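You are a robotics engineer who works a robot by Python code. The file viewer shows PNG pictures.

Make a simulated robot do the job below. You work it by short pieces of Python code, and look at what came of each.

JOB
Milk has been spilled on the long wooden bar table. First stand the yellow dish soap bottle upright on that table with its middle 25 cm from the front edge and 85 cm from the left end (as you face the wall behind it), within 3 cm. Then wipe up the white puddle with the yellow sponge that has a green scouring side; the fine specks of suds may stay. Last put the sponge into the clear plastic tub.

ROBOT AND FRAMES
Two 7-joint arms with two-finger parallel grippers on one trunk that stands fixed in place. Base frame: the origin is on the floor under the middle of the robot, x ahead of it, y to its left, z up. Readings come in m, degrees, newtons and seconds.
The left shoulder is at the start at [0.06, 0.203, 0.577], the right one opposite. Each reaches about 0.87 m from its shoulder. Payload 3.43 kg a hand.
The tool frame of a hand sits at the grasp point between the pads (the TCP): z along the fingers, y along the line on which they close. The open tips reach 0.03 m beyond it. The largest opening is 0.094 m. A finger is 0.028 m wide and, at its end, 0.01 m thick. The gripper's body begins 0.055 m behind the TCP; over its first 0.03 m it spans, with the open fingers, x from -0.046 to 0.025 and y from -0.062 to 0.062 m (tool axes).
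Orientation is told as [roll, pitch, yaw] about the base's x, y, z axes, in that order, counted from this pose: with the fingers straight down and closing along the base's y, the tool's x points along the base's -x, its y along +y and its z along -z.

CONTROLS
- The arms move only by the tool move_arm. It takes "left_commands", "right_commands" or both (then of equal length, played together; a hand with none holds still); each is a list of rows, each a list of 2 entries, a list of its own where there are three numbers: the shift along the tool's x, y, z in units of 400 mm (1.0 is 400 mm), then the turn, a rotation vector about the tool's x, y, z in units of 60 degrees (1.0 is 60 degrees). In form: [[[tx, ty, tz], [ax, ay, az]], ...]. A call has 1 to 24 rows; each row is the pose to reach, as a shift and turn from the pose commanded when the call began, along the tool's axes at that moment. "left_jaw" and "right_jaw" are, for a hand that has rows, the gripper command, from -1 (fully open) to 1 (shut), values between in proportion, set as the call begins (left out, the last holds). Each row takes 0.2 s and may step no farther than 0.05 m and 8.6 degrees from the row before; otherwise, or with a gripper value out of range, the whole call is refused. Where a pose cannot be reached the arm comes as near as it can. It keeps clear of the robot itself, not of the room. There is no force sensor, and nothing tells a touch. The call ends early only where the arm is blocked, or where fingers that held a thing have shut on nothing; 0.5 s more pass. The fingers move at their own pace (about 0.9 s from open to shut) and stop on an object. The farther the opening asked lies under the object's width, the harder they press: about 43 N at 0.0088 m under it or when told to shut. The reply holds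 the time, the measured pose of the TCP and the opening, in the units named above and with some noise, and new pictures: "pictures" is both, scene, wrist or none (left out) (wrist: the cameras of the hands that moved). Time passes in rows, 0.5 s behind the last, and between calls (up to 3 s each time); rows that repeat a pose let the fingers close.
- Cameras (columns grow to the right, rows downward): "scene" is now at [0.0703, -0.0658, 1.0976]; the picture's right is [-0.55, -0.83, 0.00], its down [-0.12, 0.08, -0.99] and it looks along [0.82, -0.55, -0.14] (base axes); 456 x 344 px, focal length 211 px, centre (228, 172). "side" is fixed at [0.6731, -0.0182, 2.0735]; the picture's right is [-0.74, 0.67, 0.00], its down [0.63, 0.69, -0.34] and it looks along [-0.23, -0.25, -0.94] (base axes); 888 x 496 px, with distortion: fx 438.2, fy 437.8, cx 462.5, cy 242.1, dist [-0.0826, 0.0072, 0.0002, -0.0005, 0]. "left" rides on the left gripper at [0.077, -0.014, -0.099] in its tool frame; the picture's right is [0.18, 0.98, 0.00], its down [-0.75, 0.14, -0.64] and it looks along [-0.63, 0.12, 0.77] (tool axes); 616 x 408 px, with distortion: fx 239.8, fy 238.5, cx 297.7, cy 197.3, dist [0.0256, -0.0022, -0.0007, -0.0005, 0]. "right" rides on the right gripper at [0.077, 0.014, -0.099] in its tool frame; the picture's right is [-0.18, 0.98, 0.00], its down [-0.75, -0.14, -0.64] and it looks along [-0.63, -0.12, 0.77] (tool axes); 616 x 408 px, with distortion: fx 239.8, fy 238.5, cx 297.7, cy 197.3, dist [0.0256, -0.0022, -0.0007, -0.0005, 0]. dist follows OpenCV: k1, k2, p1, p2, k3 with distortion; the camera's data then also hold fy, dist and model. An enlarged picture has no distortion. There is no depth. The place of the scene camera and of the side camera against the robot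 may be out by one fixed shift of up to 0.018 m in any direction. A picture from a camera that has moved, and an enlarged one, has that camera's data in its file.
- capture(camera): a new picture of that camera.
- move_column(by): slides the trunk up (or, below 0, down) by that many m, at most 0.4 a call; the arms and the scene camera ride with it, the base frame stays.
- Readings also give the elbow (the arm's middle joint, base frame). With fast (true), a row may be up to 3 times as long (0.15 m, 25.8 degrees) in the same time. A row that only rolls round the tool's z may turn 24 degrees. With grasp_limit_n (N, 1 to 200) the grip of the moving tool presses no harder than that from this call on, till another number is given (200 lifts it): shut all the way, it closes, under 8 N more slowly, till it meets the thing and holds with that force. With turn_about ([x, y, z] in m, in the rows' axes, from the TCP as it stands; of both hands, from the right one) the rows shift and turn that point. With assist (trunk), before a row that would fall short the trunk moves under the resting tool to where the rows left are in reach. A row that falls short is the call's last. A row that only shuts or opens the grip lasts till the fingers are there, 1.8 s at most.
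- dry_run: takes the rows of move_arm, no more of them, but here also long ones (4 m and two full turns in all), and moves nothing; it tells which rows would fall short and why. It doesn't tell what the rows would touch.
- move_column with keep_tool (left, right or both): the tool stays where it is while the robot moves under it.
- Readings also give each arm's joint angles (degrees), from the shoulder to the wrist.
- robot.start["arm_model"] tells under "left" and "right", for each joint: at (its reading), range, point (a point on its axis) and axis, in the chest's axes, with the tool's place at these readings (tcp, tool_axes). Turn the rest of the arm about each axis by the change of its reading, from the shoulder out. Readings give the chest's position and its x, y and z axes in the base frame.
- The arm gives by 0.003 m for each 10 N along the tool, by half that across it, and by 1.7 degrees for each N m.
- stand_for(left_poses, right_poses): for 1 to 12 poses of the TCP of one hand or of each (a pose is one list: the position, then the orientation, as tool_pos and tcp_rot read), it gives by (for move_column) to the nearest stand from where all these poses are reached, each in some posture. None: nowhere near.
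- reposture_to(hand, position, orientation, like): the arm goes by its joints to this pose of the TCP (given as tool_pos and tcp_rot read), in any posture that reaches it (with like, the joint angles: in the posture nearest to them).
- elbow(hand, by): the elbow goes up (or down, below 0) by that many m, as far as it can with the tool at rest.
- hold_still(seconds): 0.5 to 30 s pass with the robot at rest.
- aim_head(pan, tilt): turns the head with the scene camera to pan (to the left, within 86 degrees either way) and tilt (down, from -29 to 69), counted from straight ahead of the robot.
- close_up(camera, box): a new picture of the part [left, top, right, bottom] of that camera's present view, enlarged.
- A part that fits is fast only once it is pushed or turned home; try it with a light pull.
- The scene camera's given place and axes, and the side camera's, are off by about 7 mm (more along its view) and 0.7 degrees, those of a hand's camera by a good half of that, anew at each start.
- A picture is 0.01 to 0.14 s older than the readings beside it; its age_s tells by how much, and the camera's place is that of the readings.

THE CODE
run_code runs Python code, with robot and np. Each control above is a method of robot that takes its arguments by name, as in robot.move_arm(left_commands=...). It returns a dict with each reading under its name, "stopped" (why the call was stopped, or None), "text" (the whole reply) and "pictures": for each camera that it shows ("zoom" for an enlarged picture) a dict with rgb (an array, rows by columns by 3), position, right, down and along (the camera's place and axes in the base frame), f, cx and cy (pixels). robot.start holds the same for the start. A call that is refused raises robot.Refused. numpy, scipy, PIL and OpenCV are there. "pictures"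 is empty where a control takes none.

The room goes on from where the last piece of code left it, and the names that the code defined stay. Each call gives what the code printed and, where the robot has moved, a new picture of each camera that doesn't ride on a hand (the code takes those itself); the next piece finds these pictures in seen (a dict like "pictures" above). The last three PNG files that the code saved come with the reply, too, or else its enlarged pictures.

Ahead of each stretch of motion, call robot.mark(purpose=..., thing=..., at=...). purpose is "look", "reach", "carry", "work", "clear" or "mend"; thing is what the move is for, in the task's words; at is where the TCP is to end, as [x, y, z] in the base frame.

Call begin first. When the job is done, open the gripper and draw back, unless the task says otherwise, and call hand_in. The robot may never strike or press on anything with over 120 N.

Request:
begin()

```text
The code runs in /workdir/runs/start0.
time: 0.0
left_tool_pos: [0.4249, 0.2022, 0.8498]
left_tcp_rot: [0.0, 0.1, 0.0]
left_opening: 0.0944
left_joint angles: [-26.1, 11.5, -2.3, 62.5, -19.5, 113.1, 17.3]
left_elbow: [0.1548, 0.2728, 0.9006]
right_tool_pos: [0.3201, -0.2034, 0.8577]
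right_tcp_rot: [-0.1, 0.1, 0.0]
right_opening: 0.0939
right_joint angles: [11.5, -6.0, 38.8, 80.5, -15.2, 112.7, 22.0]
right_elbow: [0.0558, -0.2969, 0.9101]
trunk travel left (down, up): [-0.132, 0.118]
chest position: [0.0007, -0.0002, 0.5775]
chest axes: [[1.0, 0.0, -0.0016], [0.0, 1.0, 0.0001], [0.0016, -0.0001, 1.0]]
head pan, tilt: [-33.7, 8.0]
at 0 s; pictures: scene, side
```

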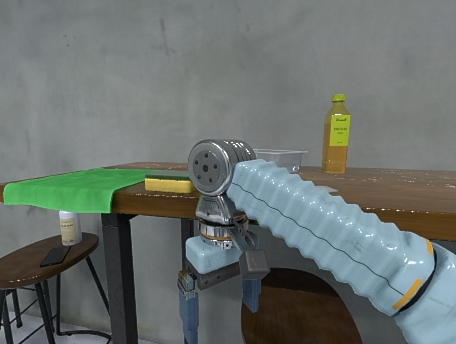

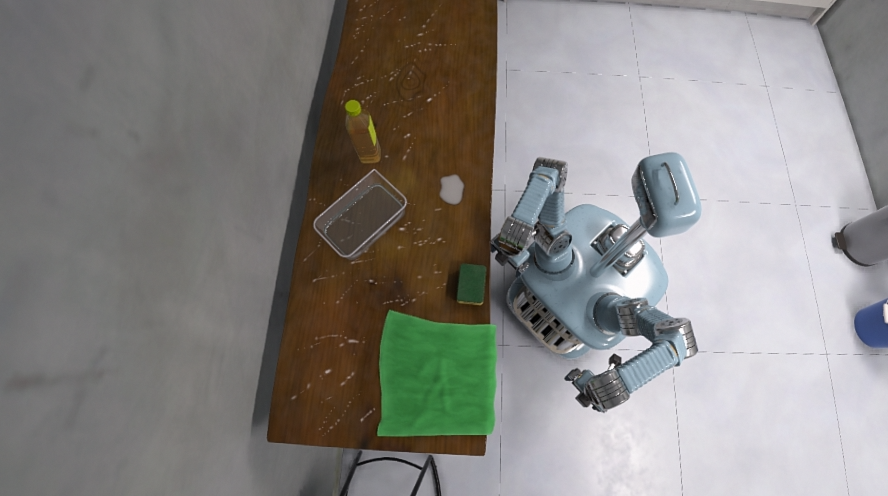

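```python
import json
from PIL import Image
s=robot.start
print(s.keys())
for k,v in s.items():
    if k not in('pictures','text'): print(k,v)
for c,p in s['pictures'].items():
    print(c,{k:v for k,v in p.items() if k!='rgb'})
a=robot.close_up(camera='side',box=[290,80,510,290])
print(a['text'])
print({k:v for k,v in a['pictures']['zoom'].items() if k!='rgb'})
b=robot.close_up(camera='side',box=[250,250,530,470])
c=robot.close_up(camera='scene',box=[240,80,380,210])
```

```text
dict_keys(['stopped', 'text', 'time', 'left_tool_pos', 'left_tcp_rot', 'left_opening', 'left_joint angles', 'left_elbow', 'right_tool_pos', 'right_tcp_rot', 'right_opening', 'right_joint angles', 'right_elbow', 'trunk travel left (down, up)', 'chest position', 'chest axes', 'head pan, tilt', 'pictures', 'arm_model'])
stopped None
time 0.0
left_tool_pos [0.4249, 0.2022, 0.8498]
left_tcp_rot [0.0, 0.1, 0.0]
left_opening 0.0944
left_joint angles [-26.1, 11.5, -2.3, 62.5, -19.5, 113.1, 17.3]
left_elbow [0.1548, 0.2728, 0.9006]
right_tool_pos [0.3201, -0.2034, 0.8577]
right_tcp_rot [-0.1, 0.1, 0.0]
right_opening 0.0939
right_joint angles [11.5, -6.0, 38.8, 80.5, -15.2, 112.7, 22.0]
right_elbow [0.0558, -0.2969, 0.9101]
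trunk travel left (down, up) [-0.132, 0.118]
chest position [0.0007, -0.0002, 0.5775]
chest axes [[1.0, 0.0, -0.0016], [0.0, 1.0, 0.0001], [0.0016, -0.0001, 1.0]]
head pan, tilt [-33.7, 8.0]
arm_model {'left': {'at': [-26.12, 11.51, -2.27, 62.5, -19.45, 113.1, 17.27], 'range': [[-129.0, 129.0], [-84.0, 118.0], [-147.0, 147.0], [2.0, 147.0], [-164.0, 164.0], [-115.0, 115.0], [-172.0, 172.0]], 'point': [[0.0593, 0.1473, -0.1509], [0.0591, 0.2029, 0.0011], [0.0774, 0.229, 0.099], [0.1528, 0.2738, 0.3256], [0.2324, 0.2617, 0.3973], [0.4214, 0.2029, 0.4822], [0.4216, 0.2029, 0.4122]], 'axis': [[-0.0015, 0.343, 0.9394], [0.4408, 0.8434, -0.3072], [-0.1777, -0.2535, -0.9509], [0.4055, 0.8616, -0.3055], [-0.8774, 0.2731, -0.3944], [0.2969, 0.9549, 0.0006], [-0.0023, 0.0001, 1.0]], 'slides': [False, False, False, False, False, False, False], 'tcp': [0.4219, 0.2029, 0.2772], 'tool_axes': [[-1.0, 0.0, -0.0023], [0.0, 1.0, -0.0001], [0.0023, -0.0001, -1.0]]}, 'right': {'at': [11.51, -6.02, 38.83, 80.51, -15.24, 112.7, 22.0], 'range': [[-129.0, 129.0], [-84.0, 118.0], [-147.0, 147.0], [2.0, 147.0], [-164.0, 164.0], [-115.0, 115.0], [-172.0, 172.0]], 'point': [[0.0593, -0.1473, -0.1509], [0.0591, -0.2028, 0.0012], [0.0483, -0.2359, 0.0981], [0.0556, -0.2983, 0.3328], [0.1331, -0.2773, 0.4046], [0.3173, -0.2029, 0.4881], [0.3174, -0.2029, 0.4181]], 'axis': [[0.0015, 0.3428, -0.9394], [0.1991, 0.9205, 0.3363], [-0.1042, -0.3213, 0.9412], [-0.4559, 0.8566, 0.2419], [0.8547, 0.3454, 0.3877], [-0.3745, 0.9272, -0.0004], [0.0021, 0.0004, -1.0]], 'slides': [False, False, False, False, False, False, False], 'tcp': [0.3177, -0.2028, 0.2831], 'tool_axes': [[-1.0, 0.0001, -0.0021], [0.0001, 1.0, 0.0004], [0.0021, 0.0004, -1.0]]}}
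scene {'position': array([ 0.0703, -0.0658,  1.0976]), 'right': array([-5.545e-01, -8.322e-01,  8.000e-04]), 'down': array([-0.1179,  0.0776, -0.99  ]), 'along': array([ 0.8238, -0.549 , -0.1411]), 'f': 210.6, 'cx': 228.0, 'cy': 172.0, 'age_s': 0.025}
right {'position': array([ 0.2418, -0.1885,  0.9564]), 'right': array([0.1844, 0.9829, 0.0013]), 'down': array([ 0.7539, -0.1423,  0.6414]), 'along': array([ 0.6306, -0.1174, -0.7672]), 'f': 239.8, 'cx': 297.7, 'cy': 197.3, 'fy': 238.5, 'dist': array([ 0.0256, -0.0022, -0.0007, -0.0005,  0.    ]), 'model': 'radial', 'age_s': 0.028}
left {'position': array([0.3477, 0.1882, 0.9503]), 'right': array([-1.835e-01,  9.830e-01, -9.000e-04]), 'down': array([0.7541, 0.1413, 0.6414]), 'along': array([ 0.6306,  0.117 , -0.7672]), 'f': 239.8, 'cx': 297.7, 'cy': 197.3, 'fy': 238.5, 'dist': array([ 0.0256, -0.0022, -0.0007, -0.0005,  0.    ]), 'model': 'radial', 'age_s': 0.021}
side {'position': array([ 0.6731, -0.0182,  2.0735]), 'right': array([-0.7381,  0.6747,  0.    ]), 'down': array([ 0.6349,  0.6945, -0.3386]), 'along': array([-0.2284, -0.2499, -0.9409]), 'f': 438.2, 'cx': 462.5, 'cy': 242.1, 'fy': 437.8, 'dist': array([-0.0826,  0.0072,  0.0002, -0.0005,  0.    ]), 'model': 'radial', 'age_s': 0.09}
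2.32 times; it has an f, cx and cy of its own
{'position': array([ 0.6731, -0.0182,  2.0735]), 'right': array([-0.7381,  0.6747,  0.    ]), 'down': array([ 0.6349,  0.6945, -0.3386]), 'along': array([-0.2284, -0.2499, -0.9409]), 'f': 1015.7, 'cx': 592.9, 'cy': 385.5, 'age_s': 0.09}
at 0 s; pictures: 002_zoom.png, 003_zoom.png, 004_zoom.png
```

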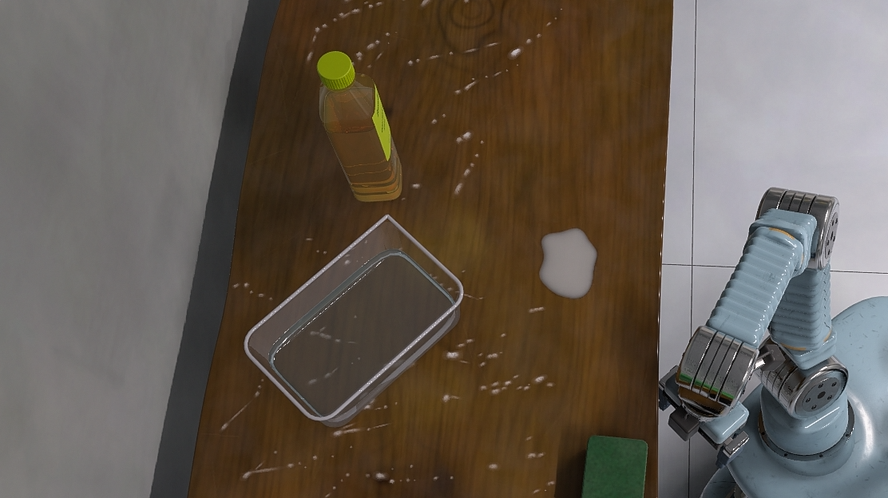

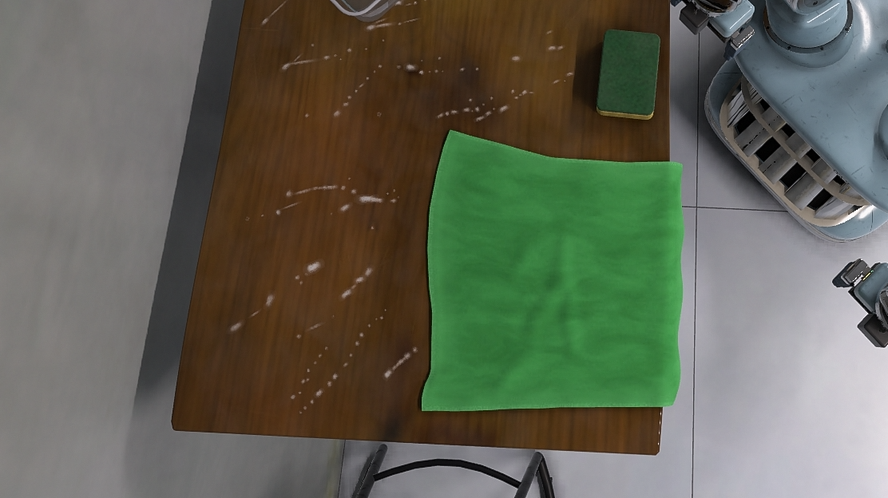

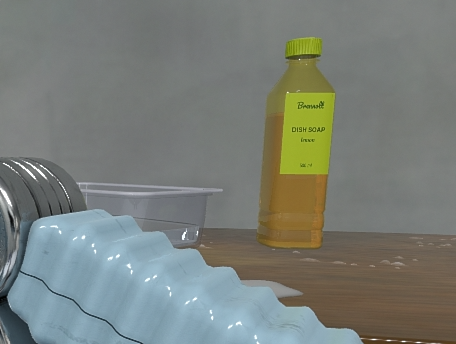

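```python
import cv2
Z={}
def zoom(name,cam,box):
    r=robot.close_up(camera=cam,box=box); Z[name]=r['pictures']['zoom']; return Z[name]
def ray(p,u,v):
    fx=p['f']; fy=p.get('fy',fx)
    if 'dist' in p:
        K=np.array([[fx,0,p['cx']],[0,fy,p['cy']],[0,0,1]])
        x,y=cv2.undistortPoints(np.array([[[u,v]]],float),K,np.array(p['dist'],float))[0,0]
    else: x=(u-p['cx'])/fx; y=(v-p['cy'])/fy
    d=x*np.array(p['right'])+y*np.array(p['down'])+np.array(p['along'])
    return np.array(p['position'],float),d/np.linalg.norm(d)
def onz(p,u,v,z):
    o,d=ray(p,u,v); return o+d*(z-o[2])/d[2]
def tri(*obs):
    A=np.zeros((3,3));b=np.zeros(3);R=[]
    for p,u,v in obs:
        o,d=ray(p,u,v);M=np.eye(3)-np.outer(d,d);A+=M;b+=M@o;R.append((o,M))
    X=np.linalg.solve(A,b); return X,[round(float(np.linalg.norm(M@(X-o))),4) for o,M in R]
def proj(p,X):
    X=np.atleast_2d(X)-np.array(p['position']); x=X@np.array(p['right']);y=X@np.array(p['down']);z=X@np.array(p['along'])
    fx=p['f']; fy=p.get('fy',fx)
    K=np.array([[fx,0,p['cx']],[0,fy,p['cy']],[0,0,1]])
    return cv2.projectPoints(np.c_[x,y,z],np.zeros(3),np.zeros(3),K,np.array(p.get('dist',np.zeros(5)),float))[0][:,0]
np.set_printoptions(precision=4,suppress=True)
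zoom('A','side',[290,80,510,290]);zoom('B','side',[250,250,530,470]);zoom('C','scene',[240,80,380,210])
zoom('D','scene',[130,150,210,210]);zoom('E','side',[430,250,510,320]);zoom('F','scene',[0,140,150,250])
```

```text
at 0 s; pictures: 008_zoom.png, 009_zoom.png, 010_zoom.png
```

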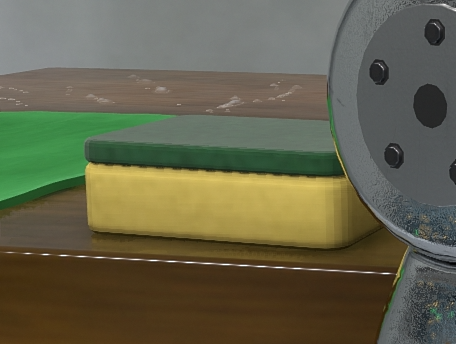

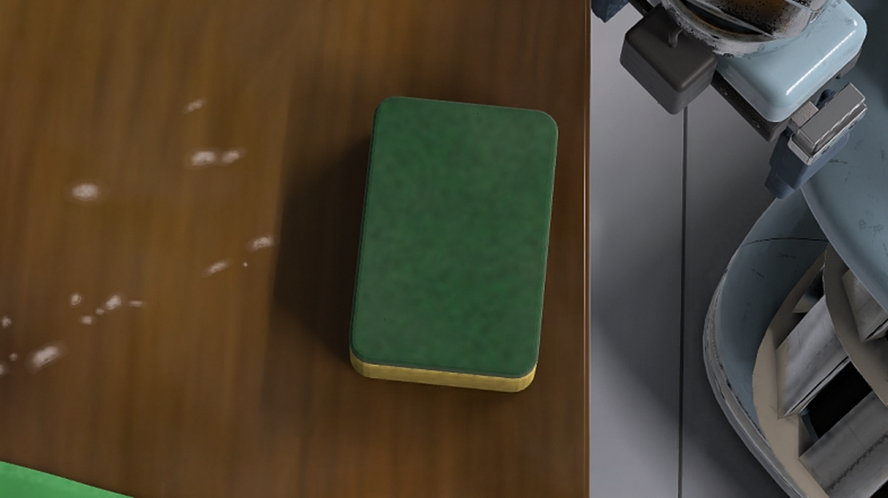

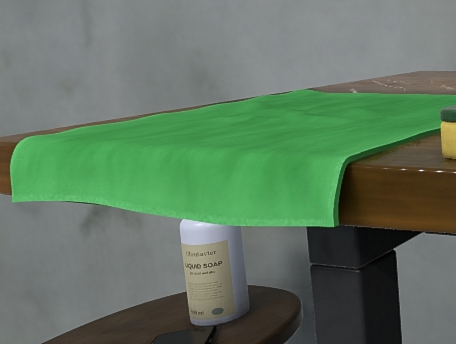

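```python
print('cap top',tri((Z['A'],334.5,65),(Z['C'],304,39)))
print('sponge top front-left corner',tri((Z['E'],531,371),(Z['D'],86,140)))
print('sponge bottom front-left corner',tri((Z['E'],529,387),(Z['D'],89,229)))
print('table back-left',tri((Z['B'],173,429),(Z['F'],420,71)))
print('cloth corner',tri((Z['B'],450,130),(Z['D'],175,115)))
print('cloth corner2',tri((Z['B'],422,410),(Z['F'],306,89)))
print('cloth edge',tri((Z['B'],675,162),(Z['F'],347,157)))
print('tub corner',tri((Z['A'],388,215),(Z['C'],222,189)))
print('bottle base front-right',tri((Z['A'],402,180),(Z['C'],323,246)))
for c in ('left','right'):
    Image.fromarray(s['pictures'][c]['rgb']).save(c+'.png')
```

```text
cap top (array([ 0.4219, -0.6732,  1.2277]), [0.0073, 0.0073])
sponge top front-left corner (array([ 0.4892, -0.1514,  1.0358]), [0.0031, 0.0031])
sponge bottom front-left corner (array([ 0.4884, -0.1511,  1.0056]), [0.0026, 0.0026])
table back-left (array([ 1.069 , -0.2474,  1.0097]), [0.0036, 0.0036])
cloth corner (array([ 0.6728, -0.2622,  1.0237]), [0.0256, 0.0256])
cloth corner2 (array([ 0.87  , -0.0922,  1.0137]), [0.0062, 0.0062])
cloth edge (array([ 0.5036, -0.0979,  1.0092]), [0.0039, 0.0039])
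tub corner (array([ 0.4565, -0.5948,  1.0679]), [0.0061, 0.0061])
bottle base front-right (array([ 0.3903, -0.6654,  1.0028]), [0.0171, 0.0171])
at 0 s; pictures: left.png, right.png
```

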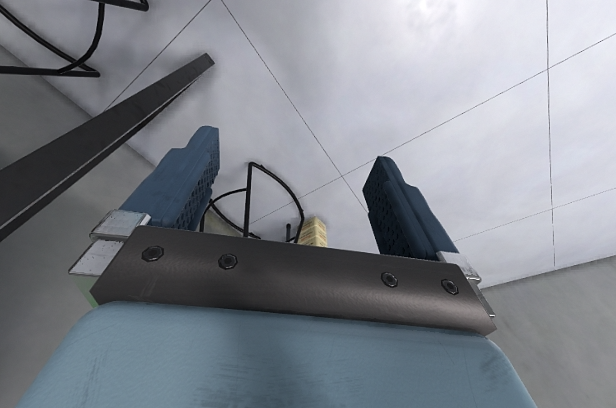

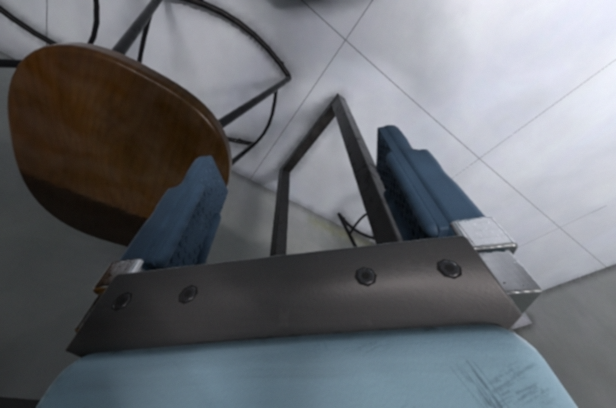

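```python
H=1.005
S=s['pictures']['side']
for n,(p,u,v) in dict(FL=(Z['B'],659,455),BL=(Z['B'],172,430),F1=(Z['B'],669,100),F2=(Z['A'],660,350),F3=(Z['A'],673,10),F4=(S,497,3),B1=(Z['B'],244,5),B2=(Z['A'],283,3),pud=(Z['A'],568,263)).items():
    print(n,onz(p,u,v,H))
zoom('G','side',[430,150,510,230]);zoom('I','side',[330,90,410,170]);zoom('J','side',[300,160,420,270])
```

```text
FL [0.7202 0.1086 1.005 ]
BL [ 1.0724 -0.2446  1.005 ]
F1 [ 0.4594 -0.1501  1.005 ]
F2 [ 0.3288 -0.2823  1.005 ]
F3 [-0.0098 -0.6122  1.005 ]
F4 [-0.2435 -0.8502  1.005 ]
B1 [ 0.7527 -0.5737  1.005 ]
B2 [ 0.3548 -0.9605  1.005 ]
pud [ 0.3325 -0.4339  1.005 ]
at 0 s; pictures: 011_zoom.png, 012_zoom.png, 013_zoom.png
```

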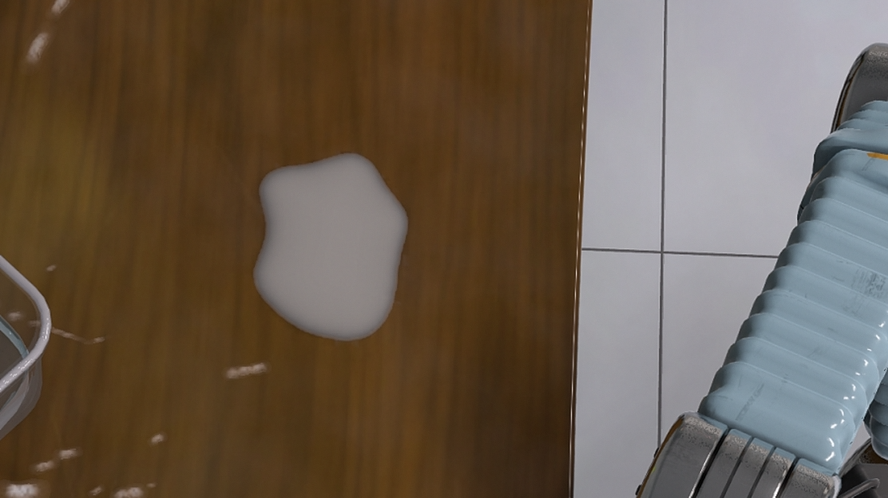

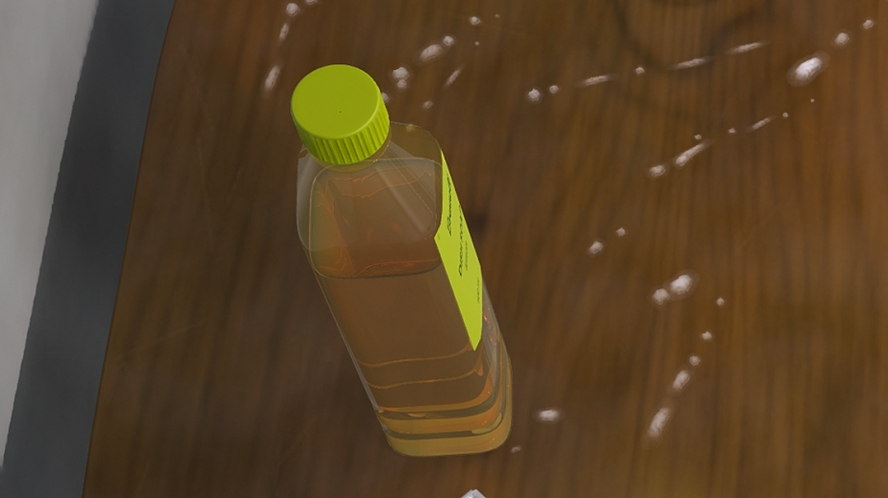

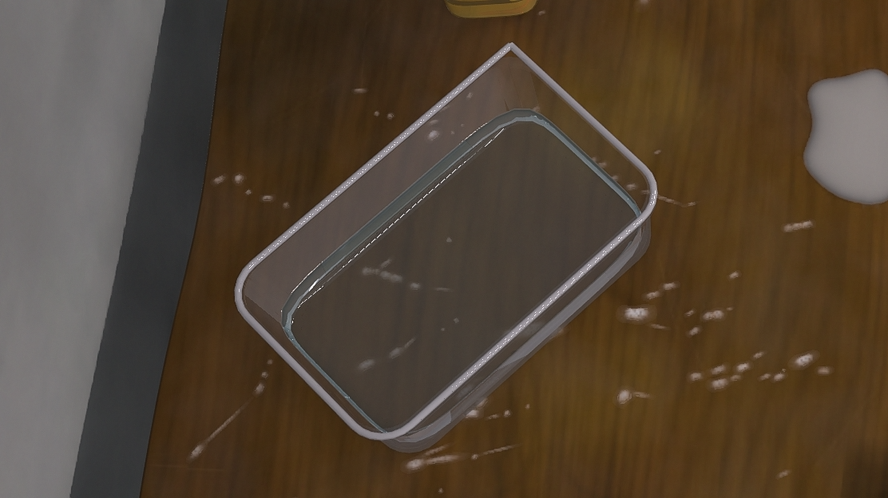

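```python
zoom('K','scene',[150,190,310,344]);zoom('L','side',[550,345,650,420]);zoom('M','side',[475,205,560,285])
def up(name,k=2,fn=None,pts=None,gain=1.0):
    p=Z[name] if isinstance(name,str) else name
    im=cv2.resize(p['rgb'],None,fx=k,fy=k,interpolation=cv2.INTER_CUBIC)
    if gain!=1: im=np.clip(255*(im/255.)**(1/gain),0,255).astype(np.uint8)
    if pts is not None:
        for u,v in proj(p,np.array(pts)):
            if abs(u)<5000 and abs(v)<5000: cv2.circle(im,(int(round((u+.5)*k-.5)),int(round((v+.5)*k-.5))),2,(255,0,0),-1)
    Image.fromarray(im).save(fn or (name+'.png'))
from scipy.spatial.transform import Rotation as Rot
R0=np.diag([-1.,1,-1])
def rpy2R(r): return Rot.from_euler('xyz',r,degrees=True).as_matrix()@R0
def R2rpy(R): return Rot.from_matrix(R@R0.T).as_euler('xyz',degrees=True)
def handpts(pos,rpy,op,sg=1):
    R=rpy2R(rpy);P=[[0,0,0],[0,op/2,.03],[0,-op/2,.03],[.077,.014*sg,-.099],[0,0,-.205]]
    for x in(-.046,.025):
        for y in(-.062,.062):
            for z in(-.055,-.085): P.append([x,y,z])
    return np.array(pos)+np.array(P)@R.T
PR=handpts(s['right_tool_pos'],s['right_tcp_rot'],.094);PL=handpts(s['left_tool_pos'],s['left_tcp_rot'],.094,-1)
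up('K',2,pts=PR,gain=1.4);up('L',1,pts=PL,gain=1.3);up('M',1,pts=PR,gain=1.3)
```

```text
at 0 s; pictures: K.png, L.png, M.png
```

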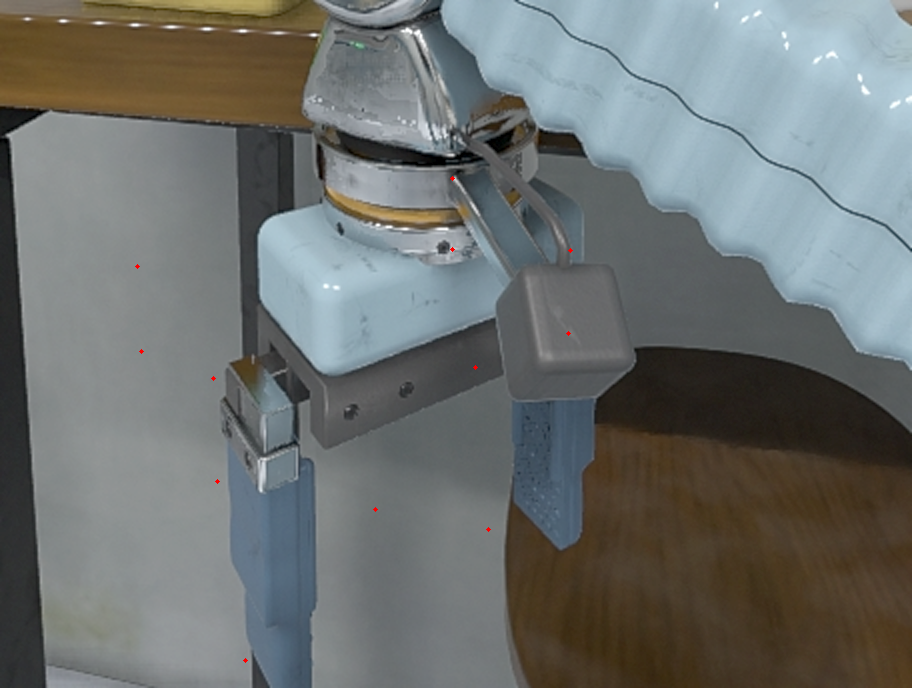

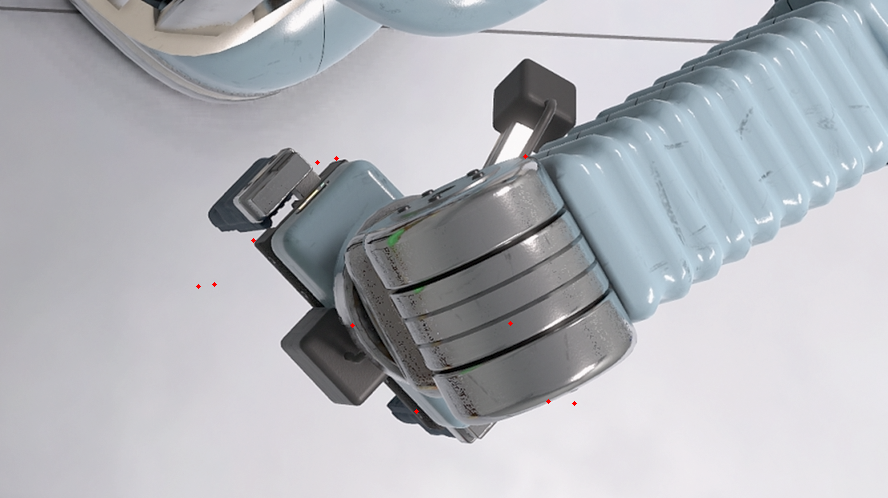

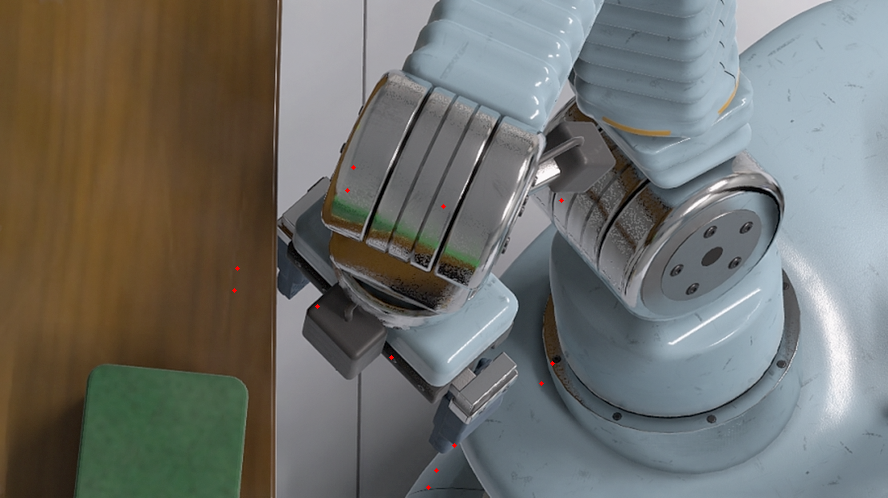

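```python
AM=s['arm_model']['right']
Q0=np.array(AM['at']);QR=np.array(AM['range']);JP=np.array(AM['point']);JA=np.array(AM['axis']);JA/=np.linalg.norm(JA,axis=1)[:,None]
T0=np.array(AM['tcp']);TA=np.array(AM['tool_axes']).T
def rod(a,t):
    K=np.array([[0,-a[2],a[1]],[a[2],0,-a[0]],[-a[1],a[0],0]]);return np.eye(3)+np.sin(t)*K+(1-np.cos(t))*K@K
def fk(q,cz=0.6955):
    R=np.eye(3);t=np.array([0.0007,-0.0002,cz]);pts=[]
    for i in range(7):
        pts.append(R@JP[i]+t)
        Ri=rod(JA[i],np.radians(q[i]-Q0[i]))
        t=t+R@(JP[i]-Ri@JP[i]);R=R@Ri
    return R@T0+t,R@TA,np.array(pts)
print(fk(Q0,.5775)); print(np.linalg.norm(JP[3]-JP[1]),np.linalg.norm(JP[5]-JP[3]),np.linalg.norm(T0-JP[5]))
from scipy.optimize import least_squares
def ori(yaw,pitch,roll=0):
    # fingers point to heading yaw, pitch below horizontal; roll 0: camera under the hand
    return Rot.from_euler('z',yaw,degrees=True).as_matrix()@Rot.from_euler('y',-(90-pitch),degrees=True).as_matrix()@R0@Rot.from_euler('z',roll,degrees=True).as_matrix()
def ik(p,R,q0,cz=0.6955,w=1e-5):
    def f(q):
        a,b,_=fk(q,cz); return np.r_[a-p,0.2*Rot.from_matrix(b@R.T).as_rotvec(),w*(q-q0)]
    r=least_squares(f,np.clip(q0,QR[:,0]+.6,QR[:,1]-.6),bounds=(QR[:,0]+.5,QR[:,1]-.5))
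    return r.x,np.linalg.norm(r.fun[:6])
for name,p,yaws,pitches in [('bottle',[.435,-.66,1.13],[-45],[0,15,25]),('sponge',[.49,-.2,1.028],[42],[45,50,55,60,65]),('pud',[.35,-.42,1.028],[-45,0],[50,60,70,75]),('tub',[.53,-.51,1.035],[0,-20,-35],[35,40,45,50])]:
  for y in yaws:
    for pt in pitches:
      for ro in (0,180):
        q0=Q0.copy()
        if ro: q0[6]=-150
        q,e=ik(np.array(p),ori(y,pt,ro),q0)
        if ro and e>.002:
            q0[6]=150;q,e=ik(np.array(p),ori(y,pt,ro),q0)
        print(name,y,pt,ro,q.round(0),round(e,4),fk(q)[2][3].round(3))
```

```text
(array([ 0.3184, -0.203 ,  0.8606]), array([[-1.    ,  0.0001,  0.0021],
       [ 0.0001,  1.    ,  0.0004],
       [-0.0021,  0.0004, -1.    ]]), array([[ 0.06  , -0.1475,  0.4266],
       [ 0.0598, -0.203 ,  0.5787],
       [ 0.049 , -0.2361,  0.6756],
       [ 0.0563, -0.2985,  0.9103],
       [ 0.1338, -0.2775,  0.9821],
       [ 0.318 , -0.2031,  1.0656],
       [ 0.3181, -0.2031,  0.9956]]))
0.3450957258500893 0.31891400094696376 0.20500041463372698
bottle -45 0 0 [ 42.  -6.   9.  70. -40.  15.  23.] 0.0 [ 0.064 -0.318  1.022]
bottle -45 0 180 [  41.   -6.    7.   70.  -41.   15. -156.] 0.0 [ 0.063 -0.319  1.022]
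bottle -45 15 0 [ 40.   1.  11.  51. -28.  42.   8.] 0.0 [ 0.095 -0.34   1.011]
bottle -45 15 180 [  69.    1.   42.   51.  -30.   42. -171.] 0.0001 [ 0.094 -0.342  1.011]
bottle -45 25 0 [ 37.  13.  20.  25. -35.  67.   2.] 0.0 [ 0.155 -0.369  0.984]
bottle -45 25 180 [  58.   21.   85.   26.  -82.   75. -171.] 0.0004 [ 0.155 -0.393  0.968]
sponge 42 45 0 [ 20.   1.  34.  70.   3.  75. -34.] 0.0 [ 0.103 -0.315  1.02 ]
sponge 42 45 180 [  28.   54.  138.   70.  -87.  114. -171.] 0.0016 [ 0.303 -0.374  0.873]
sponge 42 50 0 [ 20.   5.  39.  65.  -4.  81. -29.] 0.0 [ 0.123 -0.318  1.016]
sponge 42 50 180 [ 17.   5.  36.  65.  -4.  81. 150.] 0.0 [ 0.123 -0.316  1.016]
sponge 42 55 0 [ 17.  10.  43.  59. -12.  89. -25.] 0.0 [ 0.147 -0.318  1.01 ]
sponge 42 55 180 [ 13.   9.  37.  59. -11.  88. 154.] 0.0 [ 0.145 -0.315  1.012]
sponge 42 60 0 [ 12.  14.  44.  53. -19.  96. -22.] 0.0 [ 0.171 -0.314  1.004]
sponge 42 60 180 [  8.  13.  38.  53. -17.  96. 156.] 0.0 [ 0.168 -0.309  1.007]
sponge 42 65 0 [  6.  18.  43.  46. -26. 104. -21.] 0.0 [ 0.194 -0.302  0.999]
sponge 42 65 180 [  3.  17.  37.  46. -23. 104. 158.] 0.0 [ 0.191 -0.298  1.001]
pud -45 50 0 [ 24. -20.  21.  84. -36.  80.  33.] 0.0 [-0.014 -0.273  1.026]
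pud -45 50 180 [  22.  -20.   21.   84.  -37.   80. -147.] 0.0 [-0.015 -0.276  1.026]
pud -45 60 0 [ 25. -14.  23.  74. -33.  92.  30.] 0.0 [ 0.019 -0.288  1.029]
pud -45 60 180 [  24.  -14.   22.   74.  -33.   92. -150.] 0.0 [ 0.019 -0.289  1.028]
pud -45 70 0 [ 26.  -7.  24.  63. -31. 104.  28.] 0.0 [ 0.056 -0.304  1.027]
pud -45 70 180 [  25.   -7.   24.   63.  -31.  104. -152.] 0.0 [ 0.056 -0.305  1.026]
pud -45 75 0 [ 25.  -4.  25.  58. -31. 110.  28.] 0.0 [ 0.076 -0.313  1.023]
pud -45 75 180 [  25.   -4.   25.   58.  -31.  110. -152.] 0.0 [ 0.076 -0.313  1.023]
pud 0 50 0 [ 10. -21.  -2.  79.  -8.  79. -20.] 0.0 [-0.026 -0.305  1.015]
pud 0 50 180 [ -64.  -30.  -28.   79.  -50.   95. -171.] 0.0 [ 0.011 -0.439  0.944]
pud 0 60 0 [ 17. -14.   5.  69. -10.  91. -21.] 0.0 [ 0.013 -0.304  1.023]
pud 0 60 180 [ -78.  -27.  -36.   69.  -53.  109. -171.] 0.0 [ 0.054 -0.434  0.953]
pud 0 70 0 [ 24.  -8.  13.  60. -13. 103. -20.] 0.0 [ 0.054 -0.31   1.025]
pud 0 70 180 [ 28.  -8.  17.  60. -13. 103. 160.] 0.0 [ 0.054 -0.307  1.026]
pud 0 75 0 [ 26.  -4.  18.  55. -17. 110. -19.] 0.0 [ 0.075 -0.316  1.022]
pud 0 75 180 [ 29.  -4.  20.  55. -17. 110. 161.] 0.0 [ 0.075 -0.316  1.023]
tub 0 35 0 [ 44.   8.  26.  51.   2.  65. -30.] 0.0 [ 0.128 -0.359  0.997]
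tub 0 35 180 [ 40.   8.  22.  51.   3.  65. 149.] 0.0 [ 0.129 -0.357  0.998]
tub 0 40 0 [ 42.  13.  32.  42.  -9.  74. -26.] 0.0 [ 0.152 -0.37   0.984]
tub 0 40 180 [ 38.  13.  26.  42.  -6.  74. 153.] 0.0 [ 0.153 -0.366  0.986]
tub 0 45 0 [ 34.  20.  34.  27. -20.  86. -23.] 0.0 [ 0.192 -0.372  0.967]
tub 0 45 180 [ 32.  20.  29.  27. -16.  86. 156.] 0.0 [ 0.192 -0.37   0.968]
tub 0 50 0 [ 26.  27.  33.  13. -29.  97. -25.] 0.007 [ 0.233 -0.36   0.951]
tub 0 50 180 [ 25.  27.  30.  13. -27.  97. 155.] 0.007 [ 0.233 -0.36   0.951]
tub -20 35 0 [ 33.   3.  21.  61. -21.  55.  -1.] 0.0 [ 0.111 -0.337  1.011]
tub -20 35 180 [  79.   11.   83.   61.  -42.   61. -171.] 0.0 [ 0.108 -0.376  0.991]
tub -20 40 0 [ 33.   7.  24.  53. -25.  65.  -1.] 0.0 [ 0.133 -0.346  1.002]
tub -20 40 180 [  65.   15.   77.   53.  -49.   71. -171.] 0.0 [ 0.134 -0.385  0.98 ]
tub -20 45 0 [ 30.  13.  26.  43. -30.  76.  -1.] 0.0 [ 0.161 -0.352  0.991]
tub -20 45 180 [  53.   23.   83.   43.  -64.   85. -171.] 0.0 [ 0.171 -0.394  0.961]
tub -20 50 0 [ 23.  20.  26.  27. -35.  88.  -3.] 0.0 [ 0.205 -0.351  0.973]
tub -20 50 180 [  7.  20. -12.  27. -12.  86. 171.] 0.0 [ 0.207 -0.335  0.98 ]
tub -35 35 0 [ 27.   4.  23.  62. -44.  59.  24.] 0.0 [ 0.118 -0.333  1.011]
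tub -35 35 180 [  28.    4.   23.   62.  -44.   59. -156.] 0.0 [ 0.118 -0.333  1.011]
tub -35 40 0 [ 26.   8.  24.  55. -43.  68.  21.] 0.0 [ 0.14  -0.339  1.004]
tub -35 40 180 [  26.    8.   24.   54.  -43.   68. -159.] 0.0 [ 0.14  -0.339  1.004]
tub -35 45 0 [ 23.  13.  24.  45. -44.  77.  18.] 0.0 [ 0.166 -0.342  0.994]
tub -35 45 180 [  23.   13.   24.   45.  -44.   77. -162.] 0.0 [ 0.167 -0.342  0.994]
tub -35 50 0 [ 17.  20.  21.  31. -45.  88.  13.] 0.0 [ 0.205 -0.339  0.979]
tub -35 50 180 [  17.   20.   22.   31.  -45.   88. -167.] 0.0 [ 0.205 -0.339  0.979]
at 0 s; pictures: none, as the robot has not moved
```

```python
zoom('s0_bottle_top','scene',[305,85,381,142]);zoom('s0_bottle_bot','scene',[295,135,371,192]);zoom('s0_BL','scene',[90,145,166,202]);zoom('s0_edgeR','scene',[360,160,456,232])
zoom('r0_f','right',[140,90,480,316])
r=robot.dry_run(right_commands=[[[0.05,0,0],[0,0,0]]]);print(r)
zoom('s0_f','scene',[215,265,291,322]);zoom('t0_fr','side',[485,235,545,285]);zoom('t0_fl','side',[555,360,615,415])
up('s0_f',2,gain=1.5,pts=PR);up('t0_fr',1,gain=1.6,pts=PR);up('t0_fl',1,gain=1.6,pts=PL)
```

```text
{'stopped': None, 'text': 'every row is in reach', 'every row is in reach': '', 'pictures': {}}
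at 0 s; pictures: scene, side, s0_f.png, t0_fr.png, t0_fl.png
```

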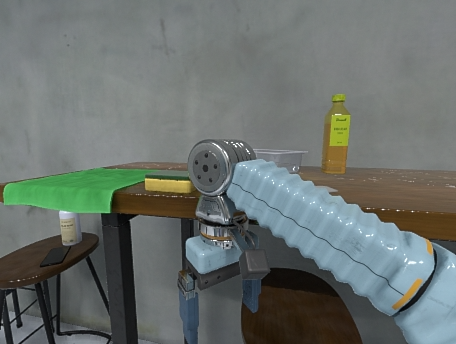

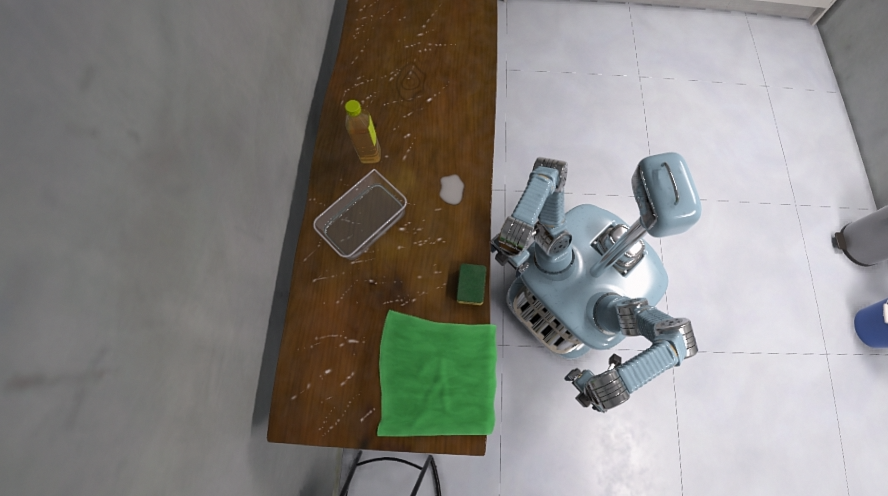

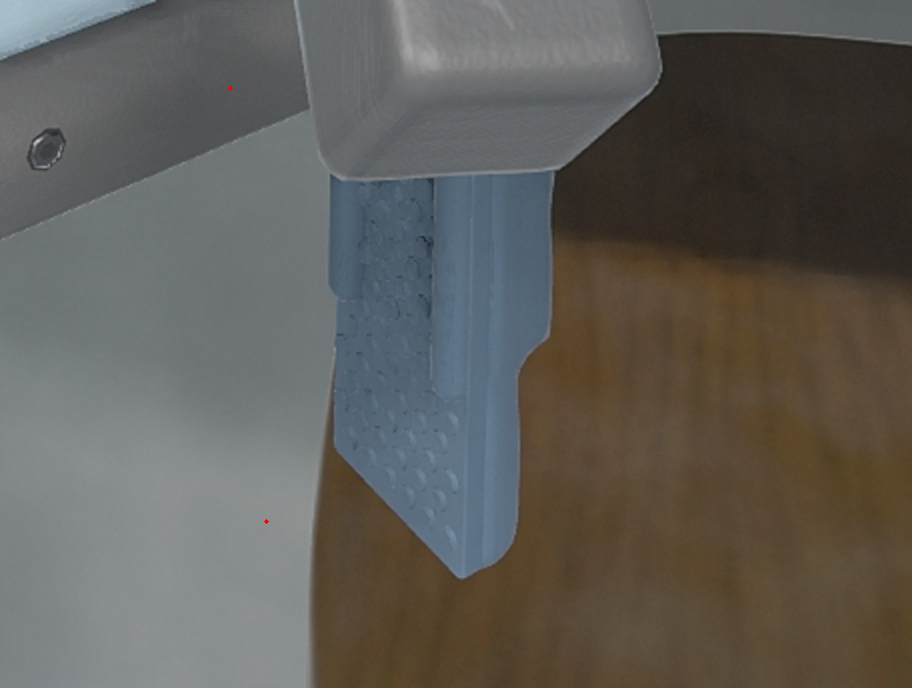

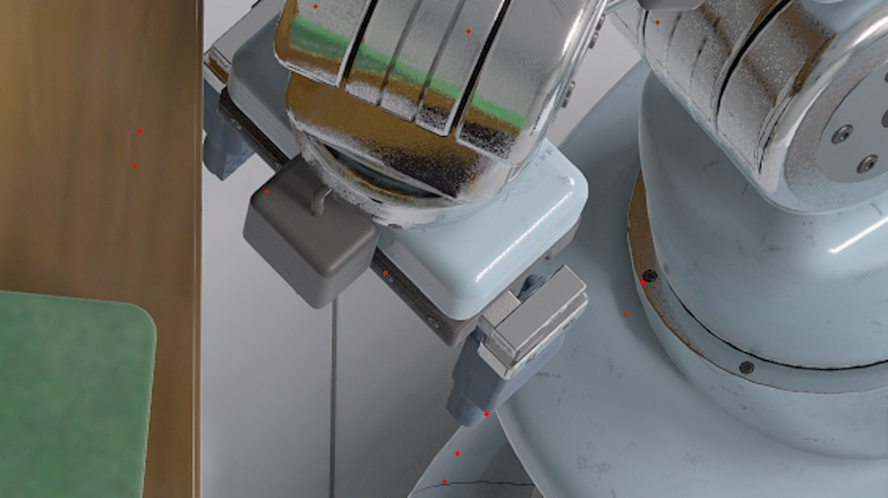

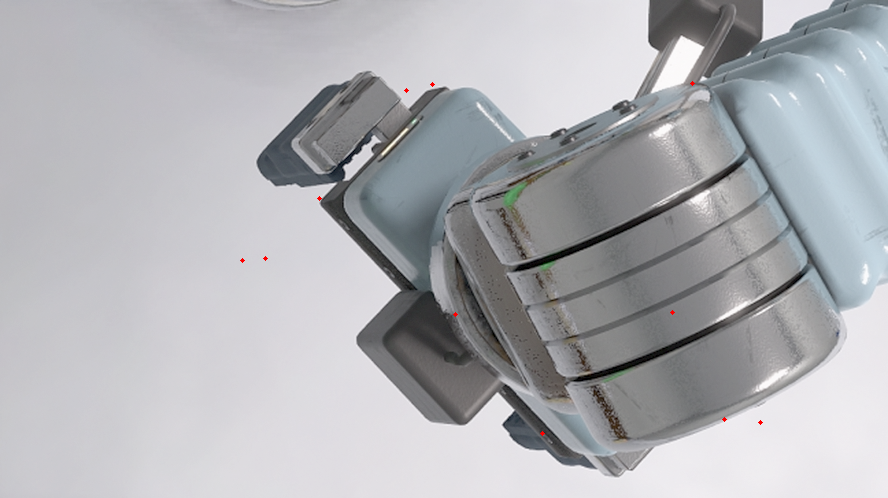

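```python
def toolpt(st,h,x): return np.array(st[h+'_tool_pos'])+rpy2R(st[h+'_tcp_rot'])@np.array(x)
def off(p,u,v,X):
    o,d=ray(p,u,v); w=X-o; return w-d*(w@d)
for nm,u,v,h,x in [('s0_f',336/2,446/2,'right',[-.014,-.047,.03]),('s0_f',231,289,'right',[.014,-.047,.03]),('t0_fr',445,406,'right',[-.014,.047,.03]),('t0_fr',222,181,'right',[-.014,-.047,.03]),('t0_fl',273,185,'left',[-.014,-.047,.03]),('t0_fl',502,427,'left',[-.014,.047,.03])]:
    print(nm,off(Z[nm],u,v,toolpt(s,h,x)))
tips=[toolpt(s,'right',[x,y,.03]) for x in(-.014,.014) for y in(-.047,.047)]
up('r0_f',1.5,pts=tips,gain=1.5)
for n,(u,v) in dict(sharp=(511,44),nr=(662,195),fl=(376,446),fr=(228,290)).items(): print(n,onz(Z['J'],u,v,1.067))
for n,(u,v) in dict(a=(376,94),b=(560,111),c=(536,380),d=(350,361)).items(): print(n,onz(Z['E'],u,v,1.036))
up('s0_bottle_bot',2,gain=1.3);up('s0_bottle_top',2)
```

```text
s0_f [ 0.0101  0.0151 -0.0017]
s0_f [ 0.0101  0.0144 -0.0022]
t0_fr [ 0.0058  0.0096 -0.0028]
t0_fr [ 0.0054  0.0107 -0.0036]
t0_fl [0.0062 0.0123 0.0004]
t0_fl [0.0062 0.0093 0.0007]
sharp [ 0.4619 -0.5906  1.067 ]
nr [ 0.4591 -0.4573  1.067 ]
fl [ 0.6686 -0.4474  1.067 ]
fr [ 0.6742 -0.5754  1.067 ]
a [ 0.4627 -0.256   1.036 ]
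b [ 0.4195 -0.2082  1.036 ]
c [ 0.4908 -0.1449  1.036 ]
d [ 0.5328 -0.1921  1.036 ]
at 0 s; pictures: r0_f.png, s0_bottle_bot.png, s0_bottle_top.png
```

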